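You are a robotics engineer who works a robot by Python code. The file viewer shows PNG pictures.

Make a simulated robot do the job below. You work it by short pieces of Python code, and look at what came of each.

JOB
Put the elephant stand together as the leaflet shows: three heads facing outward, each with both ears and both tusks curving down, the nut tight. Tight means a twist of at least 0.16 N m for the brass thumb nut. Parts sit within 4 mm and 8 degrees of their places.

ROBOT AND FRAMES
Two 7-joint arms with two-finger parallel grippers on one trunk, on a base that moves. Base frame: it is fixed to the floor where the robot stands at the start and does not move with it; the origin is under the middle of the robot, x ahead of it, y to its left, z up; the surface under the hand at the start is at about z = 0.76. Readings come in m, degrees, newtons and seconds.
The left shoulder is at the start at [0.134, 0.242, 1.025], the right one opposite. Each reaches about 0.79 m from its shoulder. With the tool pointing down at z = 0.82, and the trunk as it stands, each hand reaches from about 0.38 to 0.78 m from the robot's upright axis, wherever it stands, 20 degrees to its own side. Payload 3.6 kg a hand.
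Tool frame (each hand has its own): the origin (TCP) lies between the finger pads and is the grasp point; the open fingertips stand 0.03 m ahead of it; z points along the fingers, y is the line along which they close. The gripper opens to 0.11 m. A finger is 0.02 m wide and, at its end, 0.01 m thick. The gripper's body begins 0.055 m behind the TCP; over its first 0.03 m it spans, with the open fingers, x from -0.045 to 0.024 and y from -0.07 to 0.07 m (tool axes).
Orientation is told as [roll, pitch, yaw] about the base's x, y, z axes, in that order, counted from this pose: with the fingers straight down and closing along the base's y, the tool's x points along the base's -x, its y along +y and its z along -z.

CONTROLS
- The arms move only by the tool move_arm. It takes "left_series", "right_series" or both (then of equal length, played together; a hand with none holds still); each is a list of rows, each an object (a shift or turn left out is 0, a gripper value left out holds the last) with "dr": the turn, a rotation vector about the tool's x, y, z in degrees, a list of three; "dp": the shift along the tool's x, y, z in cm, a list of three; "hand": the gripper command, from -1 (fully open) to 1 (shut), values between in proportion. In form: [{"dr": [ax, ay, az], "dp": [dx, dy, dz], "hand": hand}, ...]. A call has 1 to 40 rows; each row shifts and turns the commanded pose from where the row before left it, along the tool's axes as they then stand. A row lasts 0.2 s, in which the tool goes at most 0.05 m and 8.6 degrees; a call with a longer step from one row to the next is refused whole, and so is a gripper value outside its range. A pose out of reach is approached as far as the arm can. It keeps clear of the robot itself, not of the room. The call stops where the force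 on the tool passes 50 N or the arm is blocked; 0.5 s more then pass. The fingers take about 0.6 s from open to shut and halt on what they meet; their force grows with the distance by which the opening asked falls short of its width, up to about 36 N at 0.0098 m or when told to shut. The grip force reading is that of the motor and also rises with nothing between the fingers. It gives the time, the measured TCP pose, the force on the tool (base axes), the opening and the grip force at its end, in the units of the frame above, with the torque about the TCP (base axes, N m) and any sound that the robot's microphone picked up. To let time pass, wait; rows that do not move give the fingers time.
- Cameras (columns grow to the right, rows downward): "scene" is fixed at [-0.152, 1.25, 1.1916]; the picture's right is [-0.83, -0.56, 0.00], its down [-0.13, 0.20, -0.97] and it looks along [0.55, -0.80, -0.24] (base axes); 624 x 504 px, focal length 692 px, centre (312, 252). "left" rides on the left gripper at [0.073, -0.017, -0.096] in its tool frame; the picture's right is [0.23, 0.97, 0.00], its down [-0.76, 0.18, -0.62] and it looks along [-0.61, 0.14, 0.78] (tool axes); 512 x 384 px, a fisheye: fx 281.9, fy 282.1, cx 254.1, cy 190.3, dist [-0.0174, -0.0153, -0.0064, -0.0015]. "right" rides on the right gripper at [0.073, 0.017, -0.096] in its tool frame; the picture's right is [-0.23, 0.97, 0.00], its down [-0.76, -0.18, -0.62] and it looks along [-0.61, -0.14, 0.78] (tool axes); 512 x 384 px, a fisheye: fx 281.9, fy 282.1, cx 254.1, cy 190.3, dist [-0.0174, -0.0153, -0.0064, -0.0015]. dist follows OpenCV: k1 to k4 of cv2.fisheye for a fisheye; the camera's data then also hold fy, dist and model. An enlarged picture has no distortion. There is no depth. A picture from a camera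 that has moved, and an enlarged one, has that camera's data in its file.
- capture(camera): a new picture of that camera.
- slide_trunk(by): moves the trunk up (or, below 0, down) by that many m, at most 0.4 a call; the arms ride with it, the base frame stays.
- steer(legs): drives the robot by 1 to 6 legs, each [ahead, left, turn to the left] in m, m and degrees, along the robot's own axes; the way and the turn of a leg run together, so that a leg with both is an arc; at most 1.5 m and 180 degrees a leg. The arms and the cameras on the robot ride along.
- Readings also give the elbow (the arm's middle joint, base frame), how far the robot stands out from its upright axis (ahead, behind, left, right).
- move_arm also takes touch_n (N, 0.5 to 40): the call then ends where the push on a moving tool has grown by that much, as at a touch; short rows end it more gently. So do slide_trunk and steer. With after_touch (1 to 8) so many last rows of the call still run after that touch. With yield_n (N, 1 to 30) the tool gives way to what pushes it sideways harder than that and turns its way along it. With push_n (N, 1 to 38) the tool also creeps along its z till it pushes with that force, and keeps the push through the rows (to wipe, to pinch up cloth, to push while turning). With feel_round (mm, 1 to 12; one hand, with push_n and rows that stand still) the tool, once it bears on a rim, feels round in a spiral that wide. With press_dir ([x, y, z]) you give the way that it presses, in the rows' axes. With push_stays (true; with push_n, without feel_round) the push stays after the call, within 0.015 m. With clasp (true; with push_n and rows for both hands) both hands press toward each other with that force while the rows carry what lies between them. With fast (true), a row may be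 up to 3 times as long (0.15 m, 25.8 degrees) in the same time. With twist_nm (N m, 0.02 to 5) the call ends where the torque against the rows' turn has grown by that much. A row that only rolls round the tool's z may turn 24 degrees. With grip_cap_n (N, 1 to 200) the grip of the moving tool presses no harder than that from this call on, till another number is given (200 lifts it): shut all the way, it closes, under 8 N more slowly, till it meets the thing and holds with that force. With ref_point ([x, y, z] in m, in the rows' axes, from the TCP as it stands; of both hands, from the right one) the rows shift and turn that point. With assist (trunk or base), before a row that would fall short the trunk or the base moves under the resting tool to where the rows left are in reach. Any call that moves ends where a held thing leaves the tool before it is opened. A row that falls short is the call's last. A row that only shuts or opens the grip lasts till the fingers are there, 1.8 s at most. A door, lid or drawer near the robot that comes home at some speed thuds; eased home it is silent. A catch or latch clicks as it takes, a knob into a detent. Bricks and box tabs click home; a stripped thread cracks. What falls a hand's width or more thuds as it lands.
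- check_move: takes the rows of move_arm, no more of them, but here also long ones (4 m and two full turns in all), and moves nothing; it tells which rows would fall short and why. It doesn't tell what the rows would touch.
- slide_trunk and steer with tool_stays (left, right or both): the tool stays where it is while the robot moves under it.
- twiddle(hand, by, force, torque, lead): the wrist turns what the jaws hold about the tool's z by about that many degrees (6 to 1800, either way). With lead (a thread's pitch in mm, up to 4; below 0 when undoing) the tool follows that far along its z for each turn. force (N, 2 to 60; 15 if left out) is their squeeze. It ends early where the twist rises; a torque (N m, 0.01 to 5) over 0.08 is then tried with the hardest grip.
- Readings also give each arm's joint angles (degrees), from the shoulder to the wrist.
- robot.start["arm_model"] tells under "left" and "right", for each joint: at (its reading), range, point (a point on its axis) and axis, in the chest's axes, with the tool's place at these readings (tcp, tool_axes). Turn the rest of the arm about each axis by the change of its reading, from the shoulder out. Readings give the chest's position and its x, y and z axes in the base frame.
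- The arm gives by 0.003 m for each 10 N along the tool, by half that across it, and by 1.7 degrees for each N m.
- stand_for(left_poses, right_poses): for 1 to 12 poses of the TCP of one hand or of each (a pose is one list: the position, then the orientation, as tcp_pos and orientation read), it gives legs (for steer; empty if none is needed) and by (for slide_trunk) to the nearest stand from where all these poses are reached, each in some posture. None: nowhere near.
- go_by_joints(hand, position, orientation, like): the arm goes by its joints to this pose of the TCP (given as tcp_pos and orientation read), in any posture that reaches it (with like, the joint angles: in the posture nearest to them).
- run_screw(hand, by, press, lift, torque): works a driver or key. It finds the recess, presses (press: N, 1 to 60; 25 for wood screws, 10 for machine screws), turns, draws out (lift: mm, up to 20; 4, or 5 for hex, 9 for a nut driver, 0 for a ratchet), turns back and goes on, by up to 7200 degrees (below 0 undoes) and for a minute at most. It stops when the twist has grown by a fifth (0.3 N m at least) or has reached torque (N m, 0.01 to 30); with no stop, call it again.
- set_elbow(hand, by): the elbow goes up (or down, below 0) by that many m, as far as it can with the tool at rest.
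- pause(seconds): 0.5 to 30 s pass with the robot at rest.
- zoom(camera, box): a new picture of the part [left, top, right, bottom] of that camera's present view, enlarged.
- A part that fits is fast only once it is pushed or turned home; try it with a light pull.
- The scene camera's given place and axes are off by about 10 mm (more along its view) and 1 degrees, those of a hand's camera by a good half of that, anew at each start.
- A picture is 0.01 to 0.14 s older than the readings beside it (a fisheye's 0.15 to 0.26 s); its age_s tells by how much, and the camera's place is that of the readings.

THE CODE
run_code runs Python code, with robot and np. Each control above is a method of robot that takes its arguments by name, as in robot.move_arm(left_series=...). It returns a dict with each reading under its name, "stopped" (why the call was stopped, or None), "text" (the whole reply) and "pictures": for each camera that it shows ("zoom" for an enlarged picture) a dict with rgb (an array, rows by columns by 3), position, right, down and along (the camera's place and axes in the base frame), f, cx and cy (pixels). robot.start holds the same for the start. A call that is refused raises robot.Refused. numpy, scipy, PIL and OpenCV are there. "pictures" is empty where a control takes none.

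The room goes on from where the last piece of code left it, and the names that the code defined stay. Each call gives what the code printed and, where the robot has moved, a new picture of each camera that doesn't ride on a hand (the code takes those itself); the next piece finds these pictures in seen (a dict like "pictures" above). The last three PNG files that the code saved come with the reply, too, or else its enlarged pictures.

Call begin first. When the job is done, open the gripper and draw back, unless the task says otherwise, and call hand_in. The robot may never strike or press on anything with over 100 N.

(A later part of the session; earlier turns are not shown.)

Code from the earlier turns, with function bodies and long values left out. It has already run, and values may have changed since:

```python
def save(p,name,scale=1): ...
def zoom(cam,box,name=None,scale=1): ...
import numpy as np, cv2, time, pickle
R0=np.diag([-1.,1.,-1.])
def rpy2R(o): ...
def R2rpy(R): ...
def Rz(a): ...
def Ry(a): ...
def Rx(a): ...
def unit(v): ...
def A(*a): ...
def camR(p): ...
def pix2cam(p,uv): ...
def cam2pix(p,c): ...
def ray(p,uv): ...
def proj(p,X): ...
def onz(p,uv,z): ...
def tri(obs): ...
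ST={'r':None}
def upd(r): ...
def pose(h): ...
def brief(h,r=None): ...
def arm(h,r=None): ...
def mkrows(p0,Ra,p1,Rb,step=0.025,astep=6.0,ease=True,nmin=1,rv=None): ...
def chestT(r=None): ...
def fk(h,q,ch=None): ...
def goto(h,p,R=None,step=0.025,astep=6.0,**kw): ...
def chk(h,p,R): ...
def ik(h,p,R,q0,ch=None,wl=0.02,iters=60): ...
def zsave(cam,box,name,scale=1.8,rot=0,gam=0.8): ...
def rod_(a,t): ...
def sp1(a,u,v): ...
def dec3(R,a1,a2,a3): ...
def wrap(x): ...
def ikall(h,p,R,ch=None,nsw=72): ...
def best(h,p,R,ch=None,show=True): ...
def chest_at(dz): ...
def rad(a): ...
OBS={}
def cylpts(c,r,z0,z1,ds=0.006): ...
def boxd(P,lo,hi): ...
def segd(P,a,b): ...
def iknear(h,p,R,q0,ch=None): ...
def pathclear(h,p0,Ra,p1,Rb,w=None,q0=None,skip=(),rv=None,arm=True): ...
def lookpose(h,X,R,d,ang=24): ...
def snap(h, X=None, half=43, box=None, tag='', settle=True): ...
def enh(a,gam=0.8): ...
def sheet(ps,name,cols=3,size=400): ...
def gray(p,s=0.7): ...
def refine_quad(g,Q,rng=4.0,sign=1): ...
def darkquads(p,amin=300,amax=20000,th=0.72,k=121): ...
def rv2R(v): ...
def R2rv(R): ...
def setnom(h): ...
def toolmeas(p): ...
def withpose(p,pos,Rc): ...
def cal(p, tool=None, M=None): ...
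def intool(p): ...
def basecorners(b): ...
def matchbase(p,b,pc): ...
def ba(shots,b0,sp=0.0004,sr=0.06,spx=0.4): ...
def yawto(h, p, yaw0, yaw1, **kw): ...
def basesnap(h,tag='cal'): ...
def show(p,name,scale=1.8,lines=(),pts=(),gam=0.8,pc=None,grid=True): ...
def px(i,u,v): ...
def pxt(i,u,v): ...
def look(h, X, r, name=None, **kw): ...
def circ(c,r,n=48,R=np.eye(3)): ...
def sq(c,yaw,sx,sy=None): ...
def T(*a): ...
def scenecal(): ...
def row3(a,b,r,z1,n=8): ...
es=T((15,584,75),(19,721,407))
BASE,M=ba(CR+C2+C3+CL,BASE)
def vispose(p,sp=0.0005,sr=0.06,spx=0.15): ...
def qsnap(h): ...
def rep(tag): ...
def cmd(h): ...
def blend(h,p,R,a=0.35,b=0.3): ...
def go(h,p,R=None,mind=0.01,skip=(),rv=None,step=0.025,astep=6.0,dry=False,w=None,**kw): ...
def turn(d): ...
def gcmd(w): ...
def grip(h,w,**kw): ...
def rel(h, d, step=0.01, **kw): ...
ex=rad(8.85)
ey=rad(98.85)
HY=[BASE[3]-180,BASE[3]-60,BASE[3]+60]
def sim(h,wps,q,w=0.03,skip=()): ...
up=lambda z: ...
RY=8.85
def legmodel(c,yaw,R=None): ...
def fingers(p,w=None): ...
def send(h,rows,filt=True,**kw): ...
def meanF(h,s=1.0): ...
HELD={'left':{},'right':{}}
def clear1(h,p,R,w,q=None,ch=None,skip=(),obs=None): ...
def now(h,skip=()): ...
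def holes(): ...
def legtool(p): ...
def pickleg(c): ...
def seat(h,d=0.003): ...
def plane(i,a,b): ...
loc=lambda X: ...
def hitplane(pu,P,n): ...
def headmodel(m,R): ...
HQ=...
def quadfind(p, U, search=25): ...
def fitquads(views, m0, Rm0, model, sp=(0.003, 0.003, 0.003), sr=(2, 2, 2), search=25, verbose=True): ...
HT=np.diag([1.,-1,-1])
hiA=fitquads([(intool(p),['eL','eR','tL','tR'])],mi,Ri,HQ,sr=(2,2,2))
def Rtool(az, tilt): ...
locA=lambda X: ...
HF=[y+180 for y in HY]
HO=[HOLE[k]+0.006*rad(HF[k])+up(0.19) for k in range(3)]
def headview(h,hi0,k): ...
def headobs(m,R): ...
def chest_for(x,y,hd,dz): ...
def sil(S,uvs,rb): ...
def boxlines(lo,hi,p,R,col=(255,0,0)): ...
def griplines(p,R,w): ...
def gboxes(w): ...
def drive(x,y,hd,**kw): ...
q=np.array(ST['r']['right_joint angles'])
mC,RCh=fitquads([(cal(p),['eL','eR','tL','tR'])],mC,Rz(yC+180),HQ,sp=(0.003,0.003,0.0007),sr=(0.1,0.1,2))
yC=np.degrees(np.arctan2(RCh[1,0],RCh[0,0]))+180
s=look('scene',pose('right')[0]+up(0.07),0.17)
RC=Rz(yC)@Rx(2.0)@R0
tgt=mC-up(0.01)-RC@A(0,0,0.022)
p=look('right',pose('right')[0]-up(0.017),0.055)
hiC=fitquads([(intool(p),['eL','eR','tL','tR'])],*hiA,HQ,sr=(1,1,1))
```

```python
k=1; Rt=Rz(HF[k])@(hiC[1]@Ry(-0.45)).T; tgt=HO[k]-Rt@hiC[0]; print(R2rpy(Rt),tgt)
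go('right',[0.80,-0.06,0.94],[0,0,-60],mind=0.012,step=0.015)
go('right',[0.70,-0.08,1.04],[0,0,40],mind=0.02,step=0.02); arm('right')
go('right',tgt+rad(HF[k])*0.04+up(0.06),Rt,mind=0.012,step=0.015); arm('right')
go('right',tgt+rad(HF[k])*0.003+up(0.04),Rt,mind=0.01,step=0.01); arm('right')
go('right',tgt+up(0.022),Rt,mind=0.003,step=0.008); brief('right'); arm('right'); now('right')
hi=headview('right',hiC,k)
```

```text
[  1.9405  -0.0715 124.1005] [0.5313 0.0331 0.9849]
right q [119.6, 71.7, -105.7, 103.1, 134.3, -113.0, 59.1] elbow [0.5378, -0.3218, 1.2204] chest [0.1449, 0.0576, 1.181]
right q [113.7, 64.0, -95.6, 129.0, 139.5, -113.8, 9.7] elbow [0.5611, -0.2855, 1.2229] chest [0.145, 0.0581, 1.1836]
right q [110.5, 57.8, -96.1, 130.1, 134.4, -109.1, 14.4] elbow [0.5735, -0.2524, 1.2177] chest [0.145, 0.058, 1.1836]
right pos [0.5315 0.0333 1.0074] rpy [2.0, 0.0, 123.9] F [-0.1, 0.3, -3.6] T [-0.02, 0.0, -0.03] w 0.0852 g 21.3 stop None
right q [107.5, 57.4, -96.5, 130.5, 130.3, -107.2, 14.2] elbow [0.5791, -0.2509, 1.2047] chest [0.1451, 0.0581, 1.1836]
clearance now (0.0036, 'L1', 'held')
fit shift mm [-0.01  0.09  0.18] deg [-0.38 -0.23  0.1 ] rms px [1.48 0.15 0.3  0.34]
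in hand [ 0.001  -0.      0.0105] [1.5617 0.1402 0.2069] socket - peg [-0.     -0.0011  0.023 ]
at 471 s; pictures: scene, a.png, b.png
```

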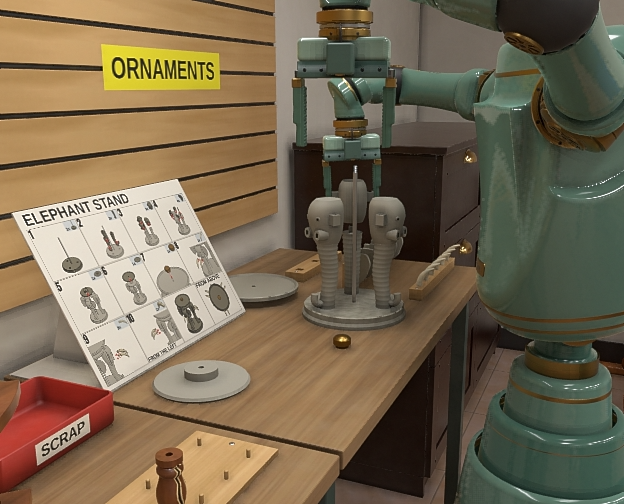

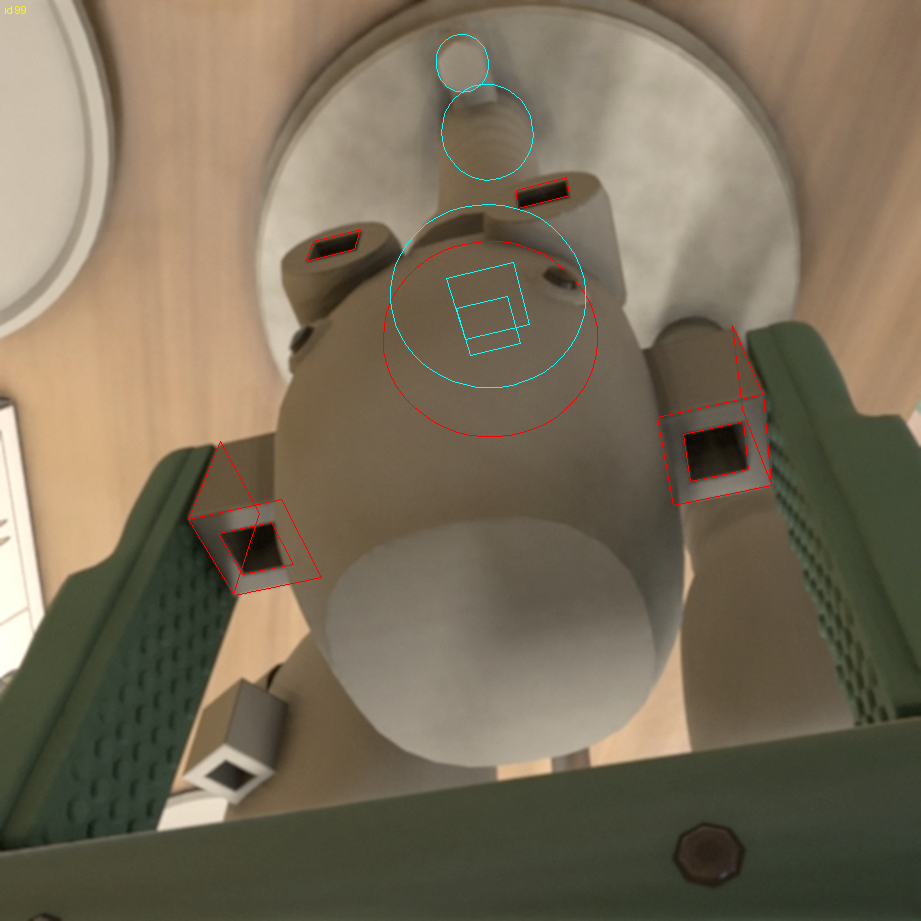

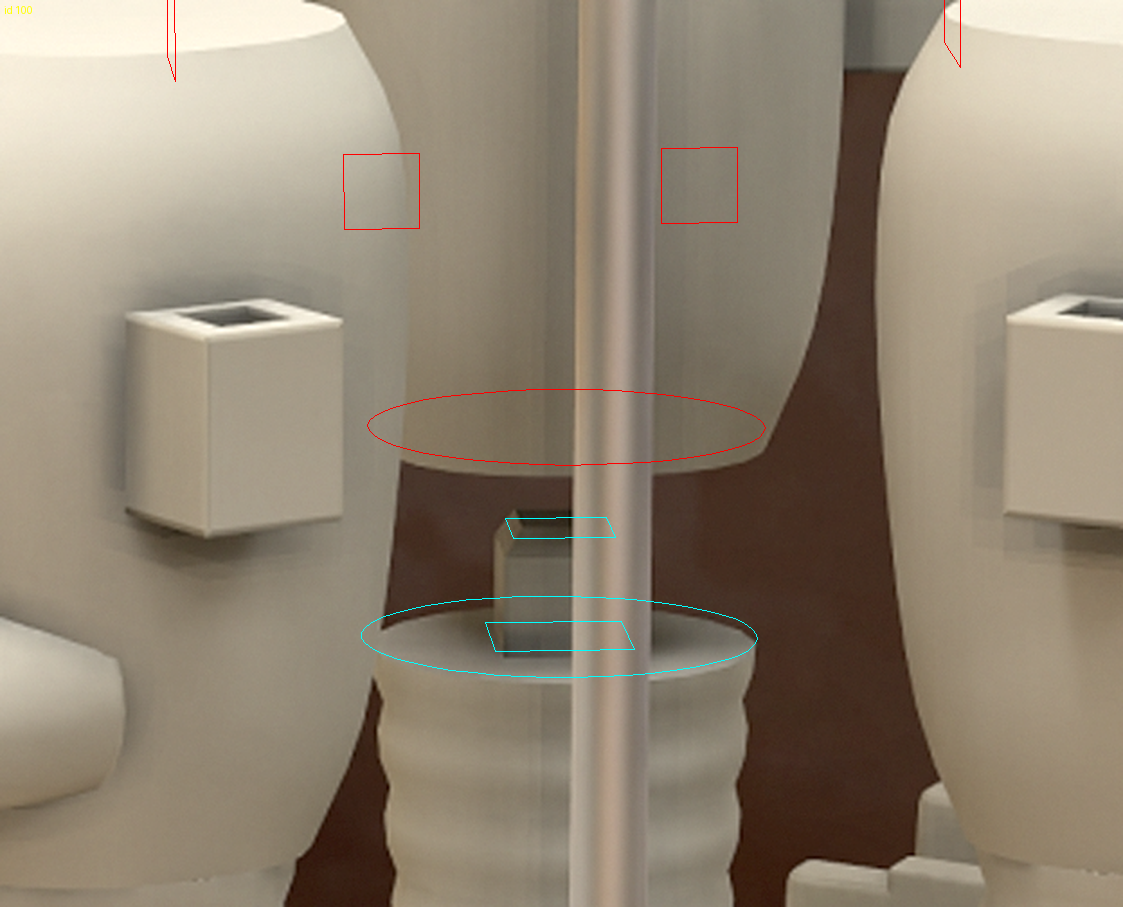

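```python
z0=pose('right')[0][2]
rel('right',A(0,0.0008,-0.004),step=0.002,touch_n=7)
r=rel('right',A(0,0,-0.0215),step=0.002,touch_n=7); brief('right'); print(meanF('right'),'went',z0-pose('right')[0][2])
assert pose('right')[0][2]<0.9868
seat('right',0.004); grip('right',0.104); HELD['right']={}
OBS['H1']=headobs(HO[1],Rz(HF[1]))
rel('right',up(0.06),step=0.01)
go('right',HO[1]+up(0.075),[0,0,HY[1]],mind=0.008)
p=look('right',HO[1]-up(0.005),0.06)
m1,R1=fitquads([(cal(p),['eL','eR','tL','tR'])],HO[1],Rz(HF[1]),HQ,sp=(0.002,0.002,0.002),sr=(0.5,0.5,2))
show(p,'a.png',lines=headmodel(m1,R1))
s=look('scene',A(*BASE[:2],0.94),0.11); show(s,'b.png',lines=sum([headmodel(HO[k],Rz(HF[k])) for k in range(3)],[]))
```

```text
touch: stopped in row 13 (right han
right pos [0.532  0.0324 0.9856] rpy [1.9, -0.2, 124.0] F [-0.1, -0.2, -1.9] T [0.02, 0.0, 0.02] w 0.0852 g 22.2 stop stopped in row 13 (right hand): the force on the tool changed by as much as was asked; the commanded pose now lies on the row's line, as far along as the tool got
[-0.48 -0.17 -1.78] went 0.02210000000000001
pressed [0.5316 0.0324 0.9856] [-0.38 -1.46  8.97]
fit shift mm [-0.3   0.16 -0.62] deg [ 0.01  0.11 -0.07] rms px [0.19 0.17 0.37 0.29]
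at 484 s; pictures: scene, a.png, b.png
```

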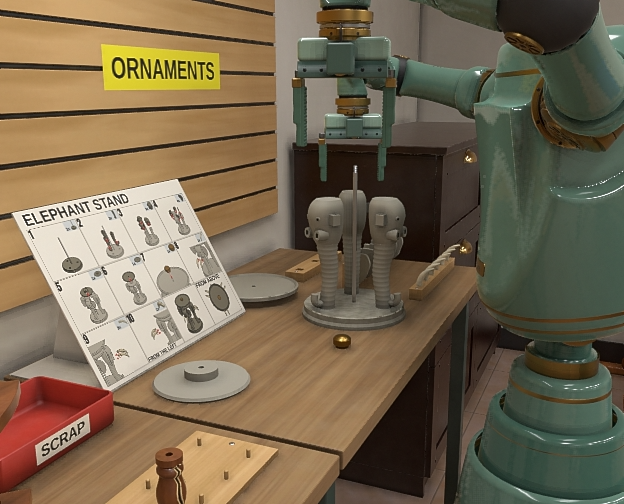

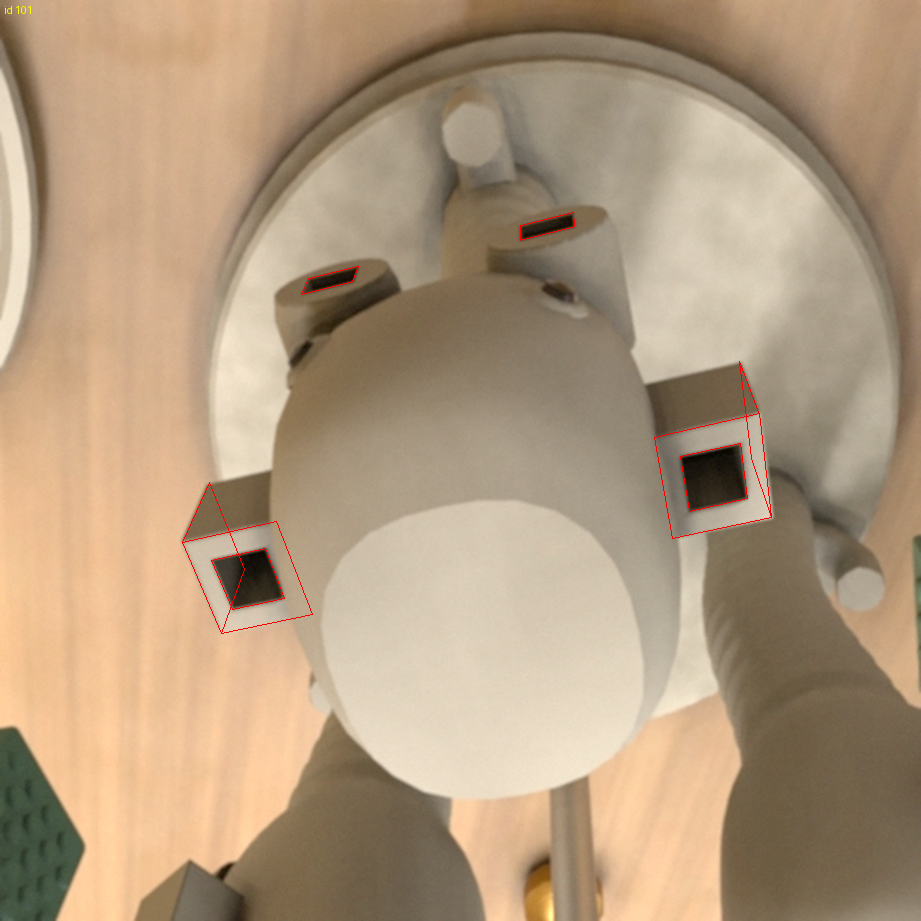

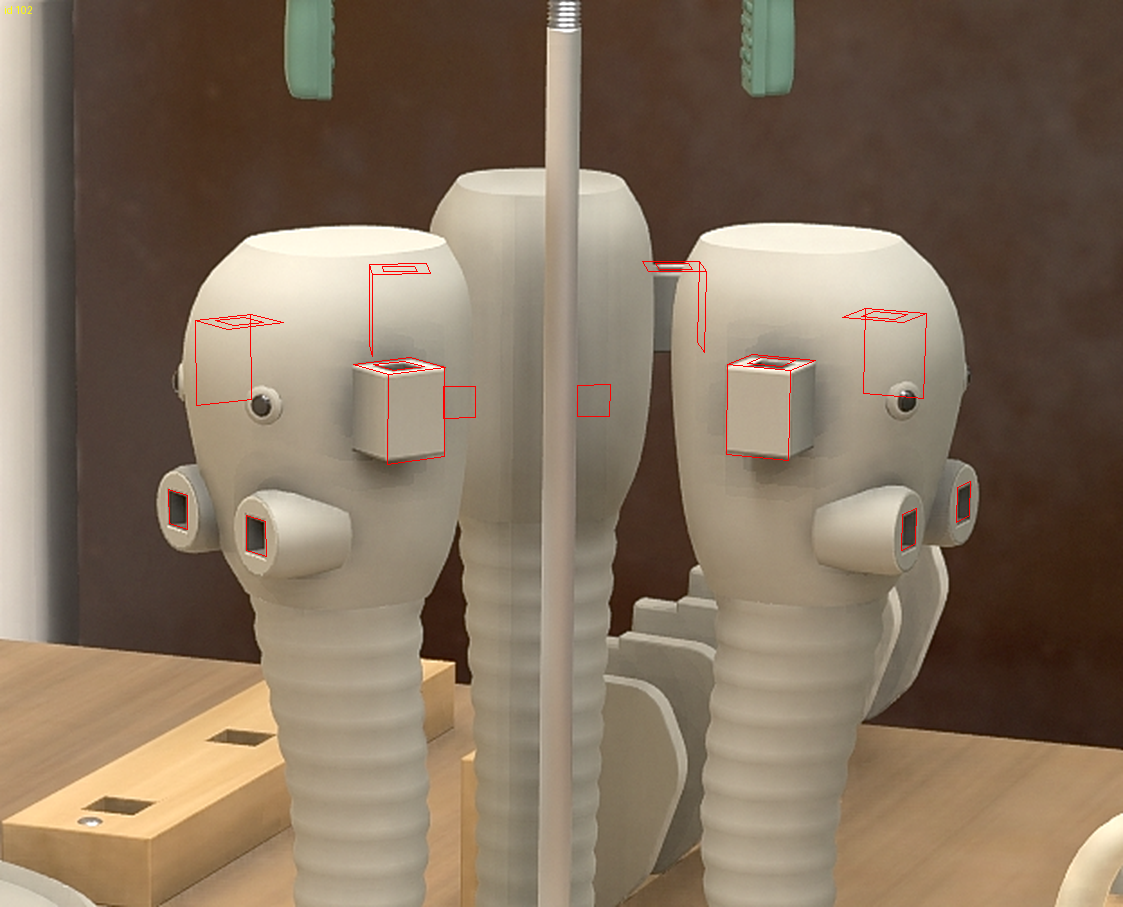

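```python
go('right',[0.60,-0.06,1.11],[0,0,60],mind=0.008)
drive(0.07,0.06,12); brief('right'); arm('right'); brief('left')
E1=es-ey*0.02
go('right',A(0.60,-0.09,1.0),[0,0,RY],mind=0.02)
grip('right',0.03)
go('right',E1-ex*0.02+up(0.11),[0,0,RY],mind=0.012); arm('right')
p=look('right',E1-ex*0.02-ey*0.02,0.06); show(p,'a.png')
go('right',E1-ex*0.02-ey*0.10+up(0.10),Rtool(98.85,25),mind=0.012); arm('right')
p=look('right',E1-ex*0.02-ey*0.02,0.06); show(p,'b.png')
```

```text
robot [0.0721, 0.0627, 11.5] None
right pos [ 0.513  -0.1924  1.1085] rpy [0.0, -0.3, 40.4] F [0.4, -1.3, -1.1] T [-0.02, 0.02, 0.01] w 0.1042 g 0.0 stop None
right q [132.7, 72.9, -105.0, 121.7, 150.8, -123.9, 63.4] elbow [0.3474, -0.4253, 1.2395] chest [0.1224, 0.0701, 1.1839]
left pos [0.4027 0.42   1.1601] rpy [-0.1, -0.1, 92.7] F [-1.4, 0.6, -0.1] T [0.0, -0.04, 0.01] w 0.0979 g 0.0 stop None
right q [106.0, 47.8, -109.9, 110.1, 116.0, -89.1, 90.5] elbow [0.4569, -0.3234, 1.201] chest [0.1216, 0.0723, 1.1824]
right q [87.9, 71.5, -92.4, 102.1, 128.8, -77.5, -41.2] elbow [0.3704, -0.4163, 1.1564] chest [0.1223, 0.0714, 1.1855]
at 501 s; pictures: scene, a.png, b.png
```

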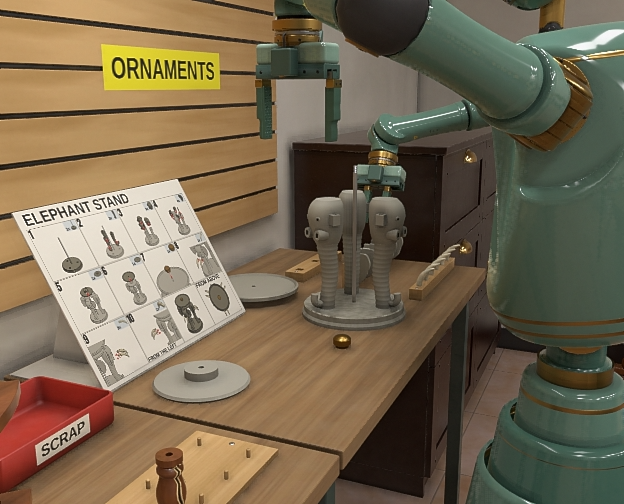

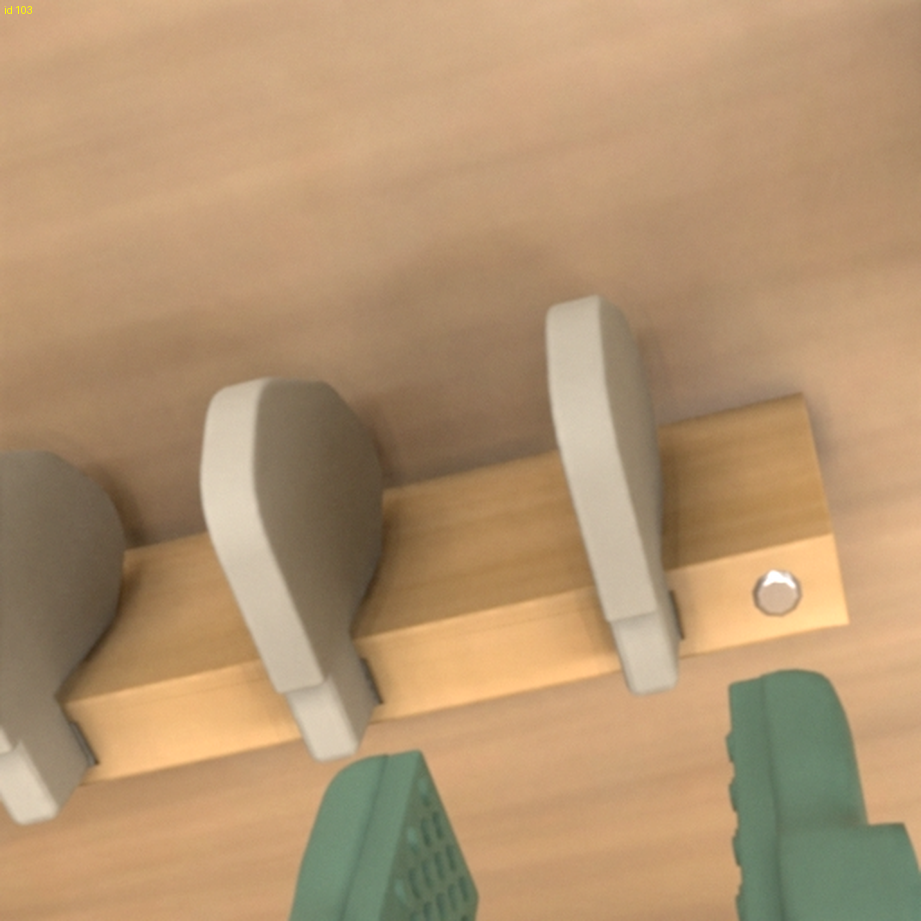

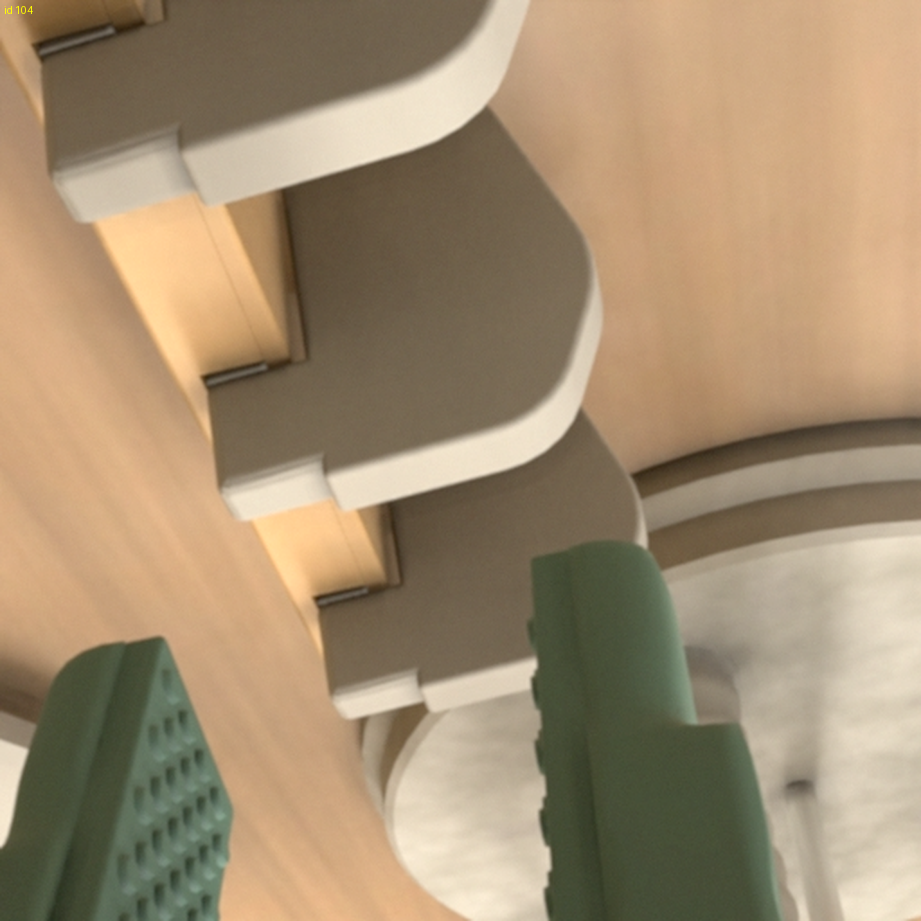

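```python
RR=Rz(RY); lr=lambda X:np.round((X-es)@RR*1000,1)
c=[T((103,609,621),(104,421,688)),T((103,656,611),(104,430,712)),T((103,279,692),(104,326,475)),T((103,325,683),(104,344,512)),T((103,12,752),(104,208,207))]
print([lr(x) for x in c])
for nm,u in dict(tabtopback=(221,490),tabbottomback=(208,388),slotcorner=(307,360),step=(326,475),tabfront=(324,455),top1=(430,440),top2=(520,412),o1=(560,365),o2=(588,290),o3=(585,235),o4=(492,108),slotlow=(285,190)).items():
    print(nm,lr(hitplane(px(104,*u),c[2],ey)))
zt=0.8235
for nm,u in dict(hole_a=(202,377),hole_b=(265,363),rackfront=(270,365)).items(): print(nm,lr(onz(*px(104,*u),zt)))
for nm,u in dict(screw=(777,592),rc1=(834,534),rc2=(849,623),h1a=(672,590),h1b=(683,638),h2a=(364,657),h2b=(383,703),h3a=(76,722),h3b=(98,764)).items(): print(nm,lr(onz(*px(103,*u),zt)))
print(lr(T((103,834,534),(19,751,375),(15,619,38))),lr(T((103,849,623),(19,758,419),(15,622,96))))
```

```text
[ 0.5778 -0.0689  0.8446] err mm [0.6 0.6]
    [ 0.5769 -0.0622  0.8446] err mm [0.7 0.7]
    [ 0.5854 -0.1181  0.8445] err mm [0.6 0.6]
    [ 0.5842 -0.111   0.8448] err mm [0.5 0.5]
    [ 0.5919 -0.1602  0.845 ] err mm [0.5 0.5]
[array([-10. , -24.1,  20.5]), array([ -9.9, -17.3,  20.5]), array([-10. , -73.9,  20.4]), array([-10.1, -66.7,  20.7]), array([ -10.1, -116.5,   20.9])]
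tabtopback [  3.6 -73.9  19.5]
tabbottomback [  4.5 -73.9   3.3]
slotcorner [ -8.3 -73.9   2.5]
step [ -9.4 -73.9  20.7]
tabfront [ -9.4 -73.9  17.7]
top1 [-22.3 -73.9  19. ]
top2 [-33.3 -73.9  17.9]
o1 [-38.9 -73.9  12.3]
o2 [-43.7 -73.9   1.8]
o3 [-44.6 -73.9  -7. ]
o4 [-35.8 -73.9 -32.4]
slotlow [ -7.4 -73.9 -27. ]
hole_a [  5.8 -71.9  -0.6]
hole_b [ -2.4 -71.8  -0.6]
rackfront [ -2.9 -71.2  -0.6]
screw [ 0.6 -0.9 -0.6]
rc1 [-6.7  9.2 -0.6]
rc2 [ 8.4  9.2 -0.6]
h1a [ -3.4 -16.6  -0.6]
h1b [  4.9 -16.8  -0.6]
h2a [ -3.5 -66.9  -0.6]
h2b [  5.1 -66.9  -0.6]
h3a [  -3.1 -117.1   -0.6]
h3b [   5.1 -117.3   -0.6]
    [ 0.5755 -0.0351  0.8251] err mm [0.6 0.4 0.3]
    [ 0.5902 -0.033   0.8248] err mm [0.3 0.6 0.4]
[-7.   9.7  1. ] [7.9 9.4 0.7]
at 501 s; pictures: none, as the robot has not moved
```

```python
EZ=0.8247
EP=[A(es[0],es[1],EZ)+ex*0.0007-ey*(0.0207+0.05*k) for k in range(6)]
EPROF=np.array([(-4,0,2),(-4,0,18.5),(10,0,18.5),(10,0,20),(23,0,18.5),(34,0,17),(39.6,0,11.5),(44.4,0,1),(45.3,0,-7.7),(36.5,0,-33),(25,0,-47),(16,0,-52),(9,0,-48),(9,0,2),(-4,0,2)])*1e-3
def earobs(o,R):
    P=[A(x,y,z) for x in np.arange(0.009,0.046,0.004) for z in np.arange(-0.05,0.021,0.005) for y in (-0.0035,0.0035)]+[A(x,y,0.019) for x in (-0.004,0,0.004) for y in (-0.0035,0.0035)]
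    return o+np.array(P)@R.T
def earmodel(o,R,L=0.014):
    Ls=[EPROF+A(0,s*0.0035,0) for s in (1,-1)]+[sq((0,0,0.002),0,0.008),sq((0,0,-L+0.0015),0,0.008),sq((0,0,-L),0,0.005)]
    return [o+l@R.T for l in Ls]
OBS['ears']=np.array([A(es[0],es[1],0)+ex*x+ey*y+up(z) for x in (-0.007,0.008) for y in np.arange(-0.3,0.0101,0.005) for z in (0.8,0.81,0.825)])
RE=Rz(RY+180)
for k in range(6): OBS['e%d'%k]=earobs(EP[k],RE)
EG=A(0.023,0,0.031)
for k in range(6): print(k,clear1('right',EP[k]+RE@EG,RE@R0,0.024,skip=('e%d'%k,'ears')), clear1('right',EP[k]+RE@EG+up(0.04),RE@R0,0.024,skip=('e%d'%k,'ears')))
SOCK={}
for k in range(3):
    for s in (1,-1):
        d=(HF[k]+90*s)%360; SOCK[(k,s)]=(HO[k]+rad(d)*0.035,d); P=SOCK[(k,s)][0]+Rz(d)@EG
        print((k,s),P,round(d,1),clear1('right',P,Rz(d)@R0,0.02)); g=best('right',P,Rz(d)@R0,show=False)['S+W-']; print('    ',np.round(g[0]),g[2])
```

```text
0 (0.0109, 'H1', 'body') (0.0122, 'H1', 'body')
1 (0.0215, 'e0', 'F-') (0.0312, 'e0', 'f-')
2 (0.0215, 'e1', 'F-') (0.0312, 'e1', 'f-')
3 (0.0215, 'e2', 'F-') (0.0312, 'e2', 'f-')
4 (0.0215, 'e3', 'F-') (0.0312, 'e3', 'f-')
5 (0.0215, 'e4', 'F-') (0.0312, 'e4', 'f-')
(0, 1) [0.4267 0.0269 1.0052] 274.2 (0.007, 'H0', 'f+')
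     [ 109.   34.  -98.  131.  126. -100. -136.] [ 0.4857 -0.2546  1.2282]
(0, -1) [0.4182 0.1426 1.0052] 94.2 (0.007, 'H0', 'f-')
     [109.  12. -98. 113. 127. -97.  47.] [ 0.4972 -0.1326  1.2375]
(1, 1) [0.5795 0.0646 1.0052] 34.2 (0.007, 'H1', 'f+')
     [  95.   26.  -83.   94.  127. -118.   85.] [ 0.4988 -0.2119  1.1668]
(1, -1) [ 0.4835 -0.0006  1.0052] 214.2 (0.007, 'H1', 'f-')
     [ 104.   41.  -93.  124.  127. -107.  -86.] [ 0.475  -0.2898  1.2035]
(2, 1) [0.4704 0.1781 1.0052] 154.2 (0.007, 'H2', 'f+')
     [ 102.    8.  -91.   97.  128. -108.  -18.] [ 0.4986 -0.1099  1.1999]
(2, -1) [0.5749 0.1276 1.0052] 334.2 (0.007, 'H2', 'f-')
     [ 106.   15.  -98.   85.  129. -102.  138.] [ 0.501  -0.1512  1.2197]
at 501 s; pictures: none, as the robot has not moved
```

```python
grip('right',0.024)
G=EP[0]+RE@EG
go('right',G-ey*0.05+up(0.08),Rz(150)@R0,mind=0.012); arm('right')
go('right',G-ey*0.02+up(0.045),RE@R0,mind=0.012); arm('right')
go('right',G+up(0.035),RE@R0,mind=0.008,step=0.008); arm('right'); brief('right'); now('right')
p=look('right',EP[0]+up(0.005),0.045); show(p,'a.png',lines=earmodel(EP[0],RE)+earmodel(EP[1],RE)+fingers(p)+[(sq(EP[0],RY,0.0084),(0,255,255))])
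```

```text
right q [94.6, 57.6, -95.4, 111.1, 115.4, -99.3, -54.0] elbow [0.4259, -0.3654, 1.1671] chest [0.1224, 0.0715, 1.1851]
right q [86.6, 52.4, -91.8, 109.4, 109.0, -98.1, -89.3] elbow [0.4399, -0.3446, 1.1366] chest [0.1223, 0.0715, 1.1852]
right q [87.0, 49.0, -93.8, 108.5, 107.7, -96.4, -87.2] elbow [0.4492, -0.329, 1.1331] chest [0.1228, 0.0724, 1.1829]
right pos [ 0.5644 -0.0671  0.8898] rpy [0.0, 0.2, -171.3] F [0.8, 0.6, -0.5] T [0.01, 0.02, 0.01] w 0.0242 g 0.1 stop None
clearance now (0.0103, 'H1', 'body')
at 508 s; pictures: scene, a.png
```

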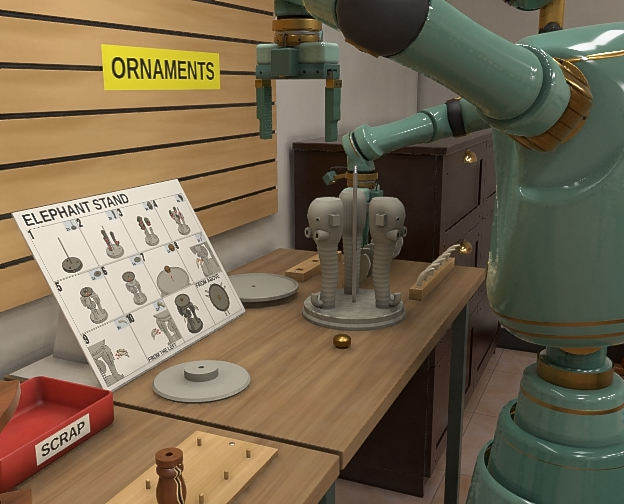

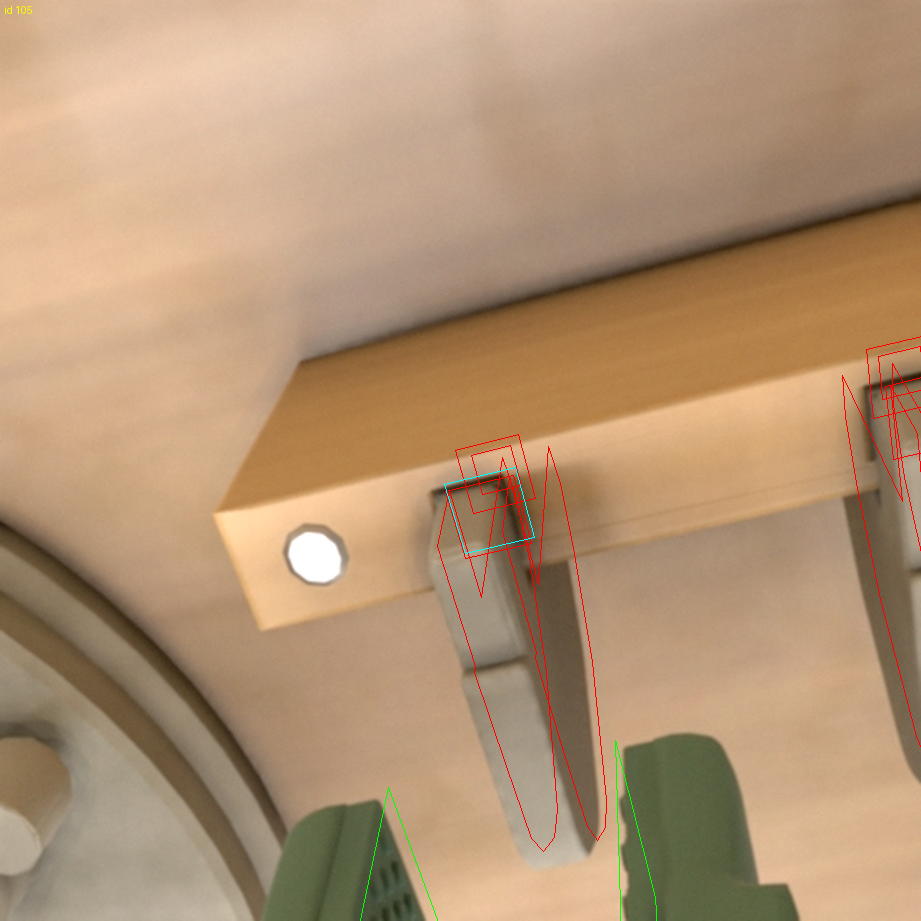

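```python
hc_=[onz(*px(105,*u),EZ) for u in [(432,491),(506,474),(864,387)]]
d0=(hc_[0]+hc_[1])/2-ex*0.0042-EP[0]; print(d0@RR*1000,np.linalg.norm(hc_[0]-hc_[1]),(hc_[2]-EP[1])@RR*1000)
EP=[e+d0*0.7 for e in EP]
G=EP[0]+RE@EG
go('right',G+up(0.02),RE@R0,mind=0.005,step=0.006,skip=('e0',))
go('right',G,RE@R0,mind=0.002,step=0.006,skip=('e0',),touch_n=4); brief('right')
assert not ST['r']['stopped']
grip('right',0.0,grip_cap_n=25); brief('right'); print(meanF('right'))
p=look('right',EP[0]+up(0.005),0.03); show(p,'a.png',lines=earmodel(EP[0],RE)+fingers(p))
rel('right',up(0.028),step=0.003,touch_n=8); brief('right'); print(meanF('right'))
def earInTool(): return -np.diag([-1,1,-1.])@EG, np.diag([-1,1,-1.])
eo,eR=earInTool()
p=look('right',pose('right')[0]+pose('right')[1]@(eo+A(0,0,-0.0)),0.03); show(p,'b.png',lines=earmodel(eo,eR),pc=intool(p)); show(p,'c.png')
```

```text
[-0.4135  1.4611  0.    ] 0.008815272374639466 [3.8554 6.0997 0.    ]
right pos [ 0.5659 -0.0674  0.8558] rpy [0.1, -0.3, -171.3] F [-0.1, 0.0, -0.2] T [0.01, 0.0, -0.04] w 0.0242 g 0.0 stop None
right pos [ 0.5657 -0.0673  0.8559] rpy [0.0, -0.2, -171.2] F [1.5, 1.4, -0.2] T [0.04, -0.02, 0.03] w 0.0073 g 29.5 stop None
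[ 1.2   1.87 -0.03]
right pos [ 0.5642 -0.0666  0.8833] rpy [0.1, -0.3, -171.2] F [0.3, -0.1, -0.5] T [0.01, 0.01, 0.01] w 0.0072 g 28.5 stop None
[ 0.14  0.02 -0.43]
at 518 s; pictures: scene, a.png, b.png, c.png
```

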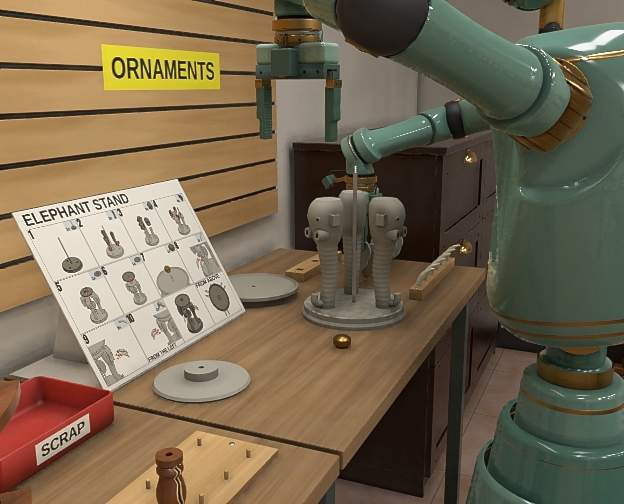

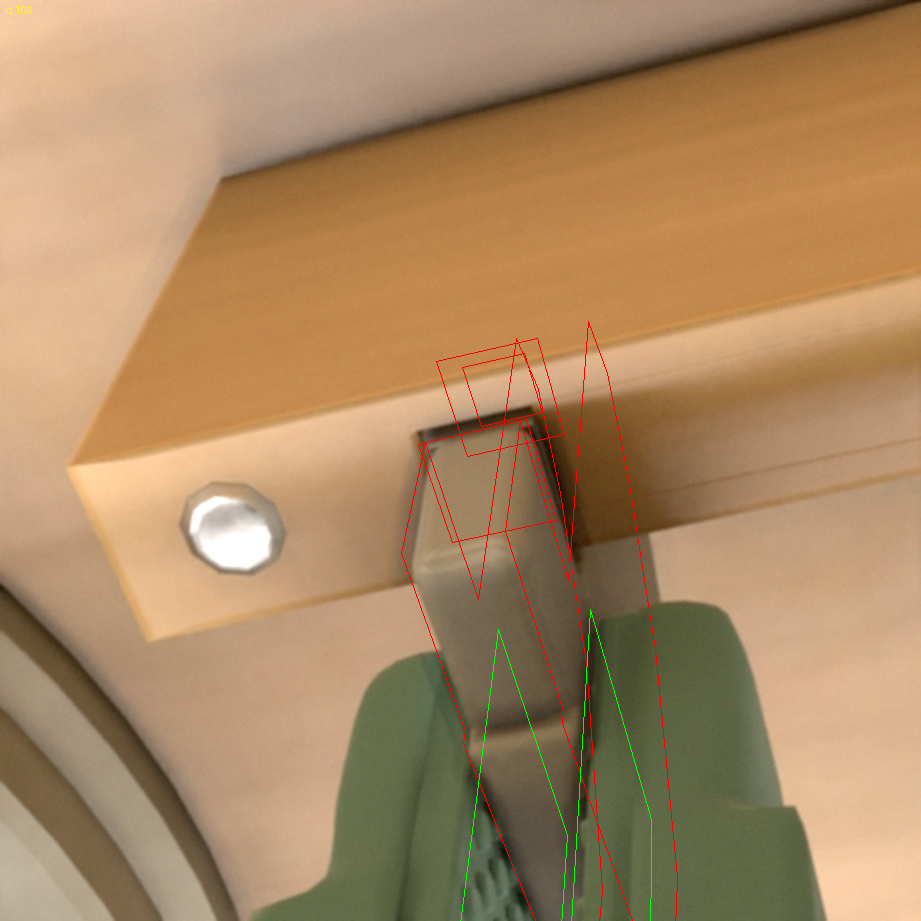

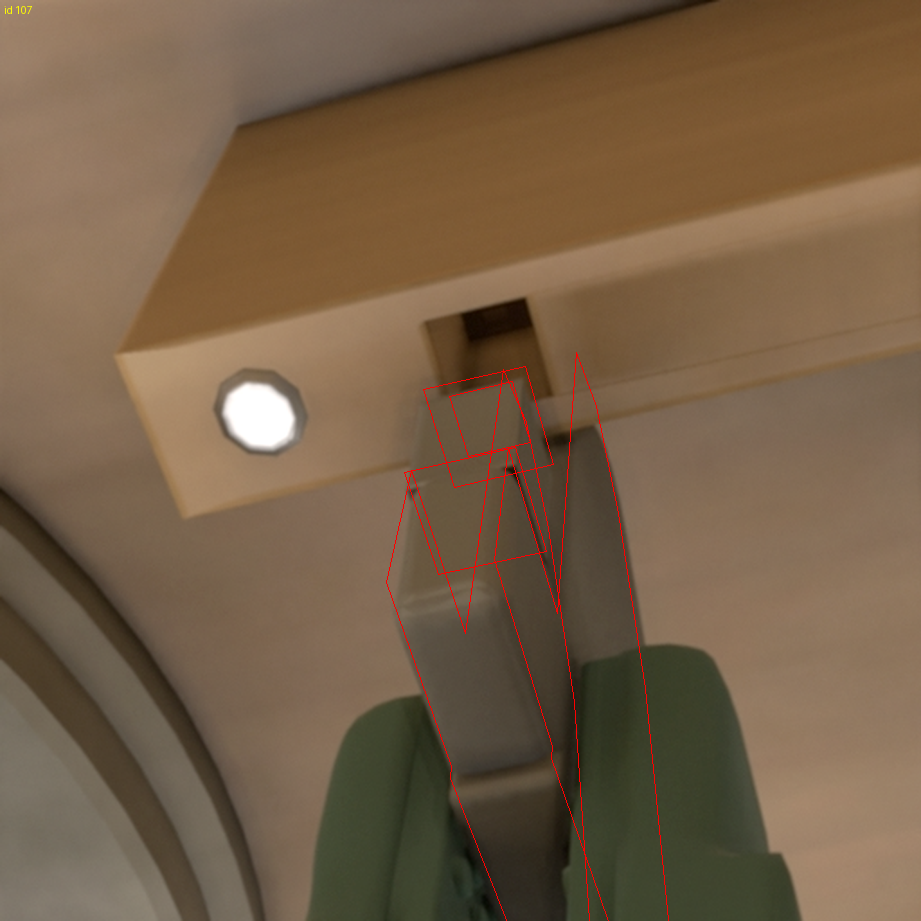

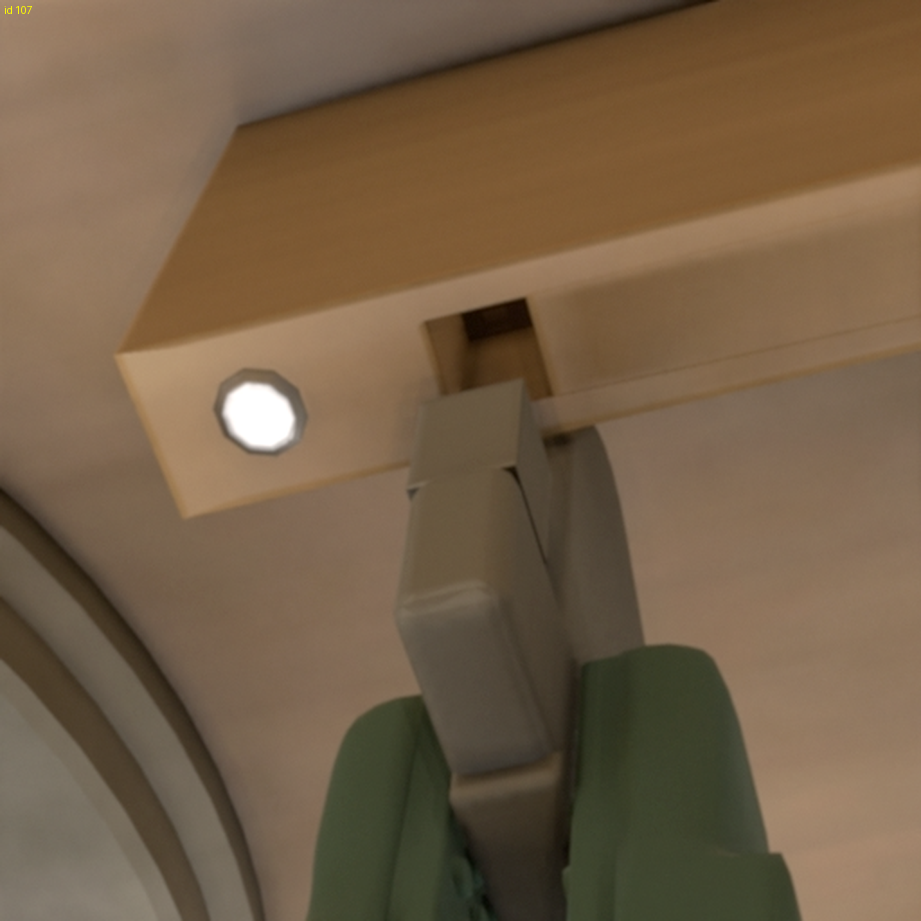

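```python
for u in [(407,488),(515,466)]: print(onz(*pxt(107,*u),0.031))
xb=np.mean([onz(*pxt(107,*u),0.031)[0] for u in [(407,488),(515,466)]])
for u in [(424,403),(522,379)]: print(hitplane(pxt(107,*u),A(xb,0,0),A(1,0,0)))
del OBS['e0']
HELD['right']={'held':((-0.023,-0.004,0.01),(0.015,0.004,0.085)),'peg':((0.015,-0.0045,0.01),(0.028,0.0045,0.047))}
p0=cmd('right')[0]
go('right',p0-ey*0.008+up(0.05),mind=0.0015,step=0.008,skip=('ears',))
go('right',p0-ey*0.03+ex*0.06+up(0.13),mind=0.008,step=0.015)
go('right',[0.66,0.04,1.06],Rz(213)@R0,mind=0.015); arm('right')
p=look('right',pose('right')[0]+pose('right')[1]@eo,0.03); tp,tR=toolmeas(p)
s=look('scene',tp-up(0.045),0.055); show(s,'a.png',lines=earmodel(tp+tR@eo,tR@eR)); show(p,'b.png')
```

```text
[ 0.025  -0.0047  0.031 ]
[0.0249 0.0032 0.031 ]
[ 0.0249 -0.0048  0.0463]
[0.0249 0.003  0.0466]
right q [104.7, 23.6, -87.0, 73.7, 134.4, -119.6, -110.4] elbow [0.4982, -0.1987, 1.214] chest [0.1213, 0.0709, 1.1835]
at 525 s; pictures: scene, a.png, b.png
```

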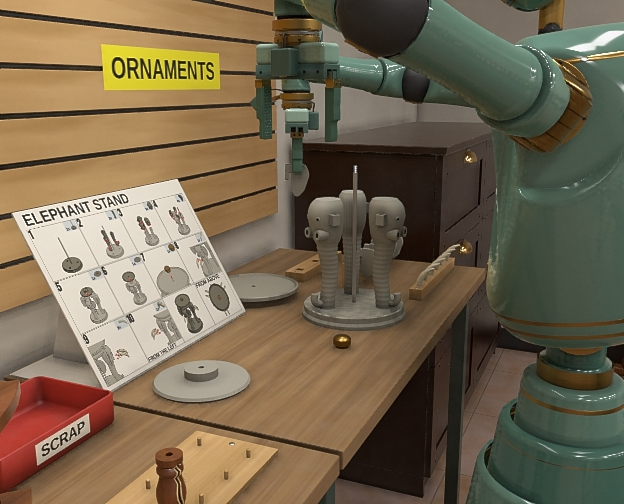

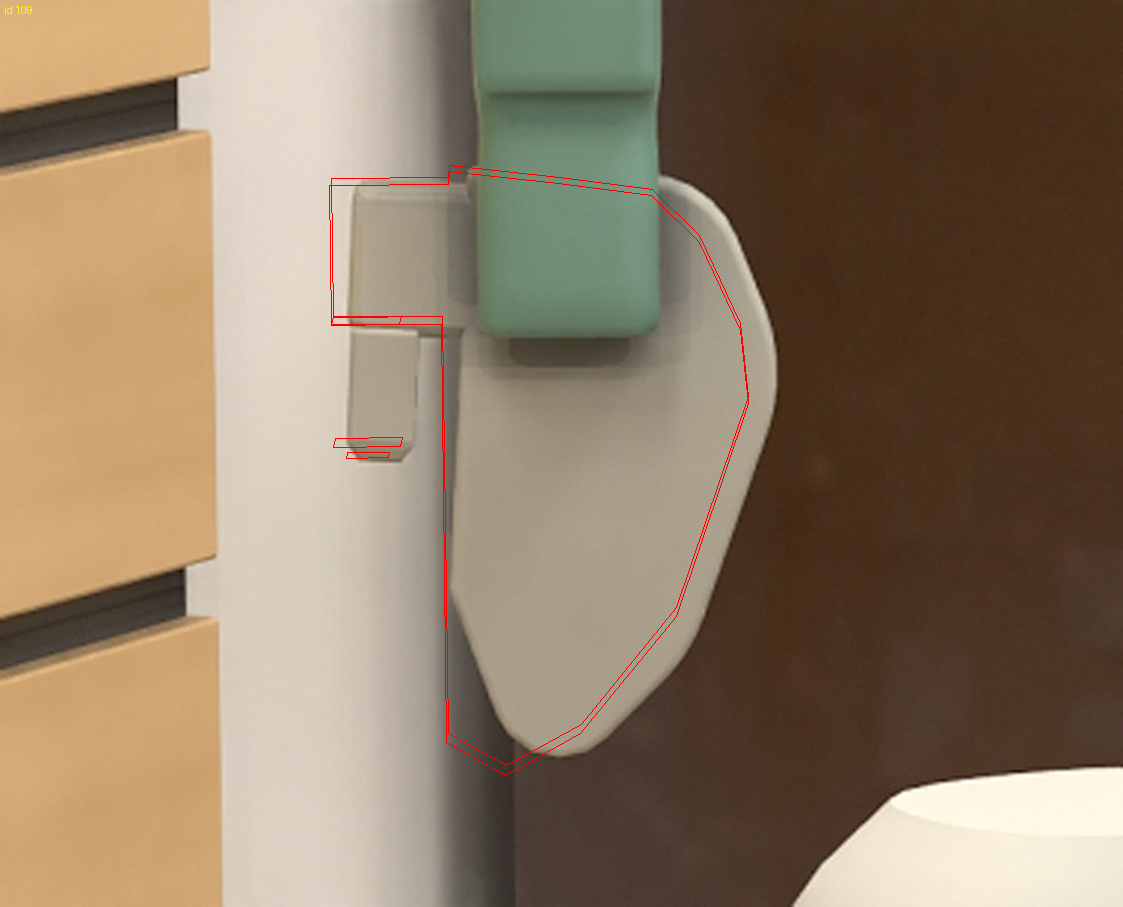

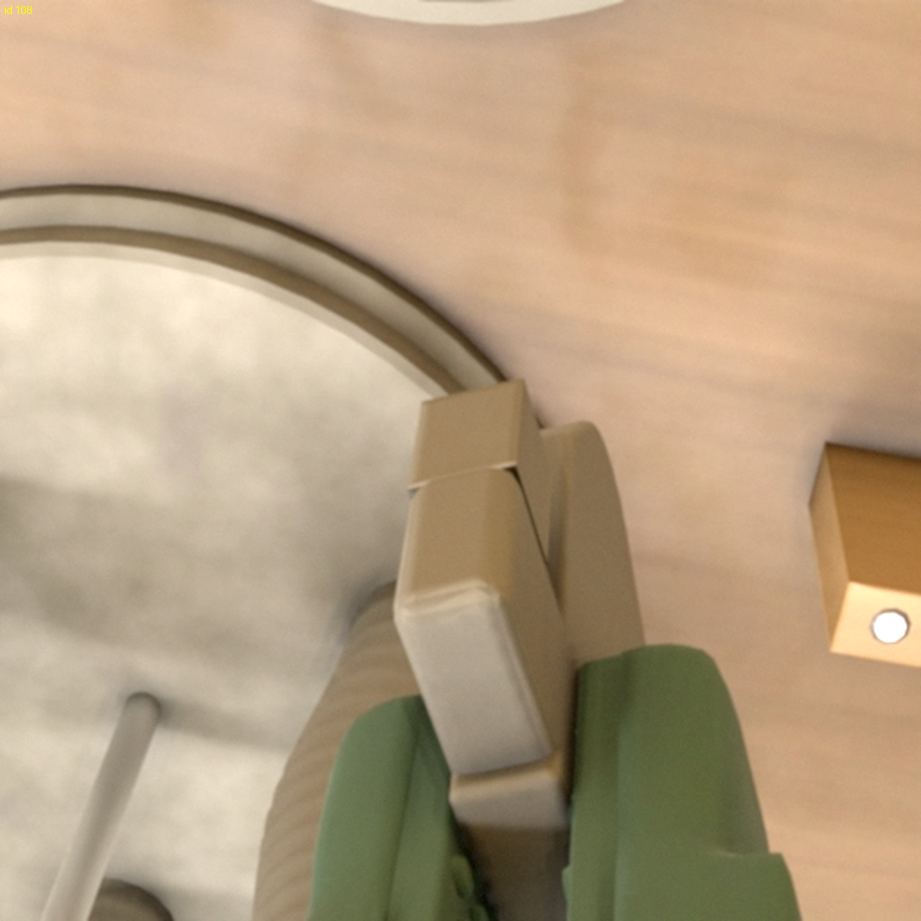

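```python
EPROF=np.array([(-4,0,0),(-4,0,16.5),(9.5,0,16.5),(9.5,0,18.5),(32,0,18.5),(39,0,14),(45,0,2),(45.8,0,-6),(37.5,0,-35),(26,0,-47),(20,0,-49),(15,0,-46),(9,0,-31),(9,0,0),(-4,0,0)])*1e-3
def earmodel(o,R,full=True):
    Ls=[sq((0,0,0),0,0.008),sq((0,0,-0.0135),0,0.008)]+([EPROF+A(0,s*0.0035,0) for s in (1,-1)]+[sq((0,0,-0.0155),0,0.005)] if full else [])
    return [o+l@R.T for l in Ls]
def earobs(o,R):
    P=[A(x,y,z) for x in np.arange(0.009,0.047,0.004) for z in np.arange(-0.05,0.02,0.0049) for y in (-0.0035,0.0035)]+[A(x,y,0.017) for x in (-0.004,0,0.004) for y in (-0.0035,0.0035)]
    return o+np.array(P)@R.T
ETOOL=np.diag([-1,1,-1.])
ear=(A(0.0214,-0.0007,0.030),ETOOL@Ry(2.3))
def eartarget(key,ear):
    S,d=SOCK[key]; Rt=Rz(d)@ear[1].T; return S-Rt@ear[0],Rt
def earhover(key,ear,name='a.png'):
    S,d=SOCK[key]; k=key[0]
    p=look('right',pose('right')[0]+pose('right')[1]@(ear[0]+A(0,0,0.012)),0.03); tp,tR=toolmeas(p)
    tip=tp+tR@(ear[0]+ear[1]@A(0,0,-0.0155)); print('tip - socket (mm, base)',np.round((tip-S)*1000,1),'cmd',np.round((cmd('right')[0]+cmd('right')[1]@(ear[0]+ear[1]@A(0,0,-0.0155))-S)*1000,1))
    show(p,name,lines=earmodel(tp+tR@ear[0],tR@ear[1],False)+[(l,(0,255,255)) for l in headmodel(HO[k],Rz(HF[k]))[:4]])
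    return p
key=(1,-1); tgt,Rt=eartarget(key,ear)
go('right',[0.62,-0.01,1.11],Rt,mind=0.015)
go('right',A(tgt[0],tgt[1],1.11),Rt,mind=0.012,step=0.02); arm('right')
go('right',tgt+up(0.022),Rt,mind=0.0005,step=0.01); brief('right'); arm('right'); now('right')
p=earhover(key,ear); show(p,'b.png')
```

```text
right q [118.6, 39.1, -90.1, 116.8, 150.3, -116.9, -84.9] elbow [0.4657, -0.2815, 1.2715] chest [0.1213, 0.0709, 1.1835]
Traceback (most recent call last):
  File "code78", line 22, in <module>
    go('right',tgt+up(0.022),Rt,mind=0.0005,step=0.01); brief('right'); arm('right'); now('right')
    ~~^^^^^^^^^^^^^^^^^^^^^^^^^^^^^^^^^^^^^^^^^^^^^^^^
RuntimeError: clearance (-0.0018, 'H1', 'peg', np.float64(0.83))
at 529 s; pictures: scene
```

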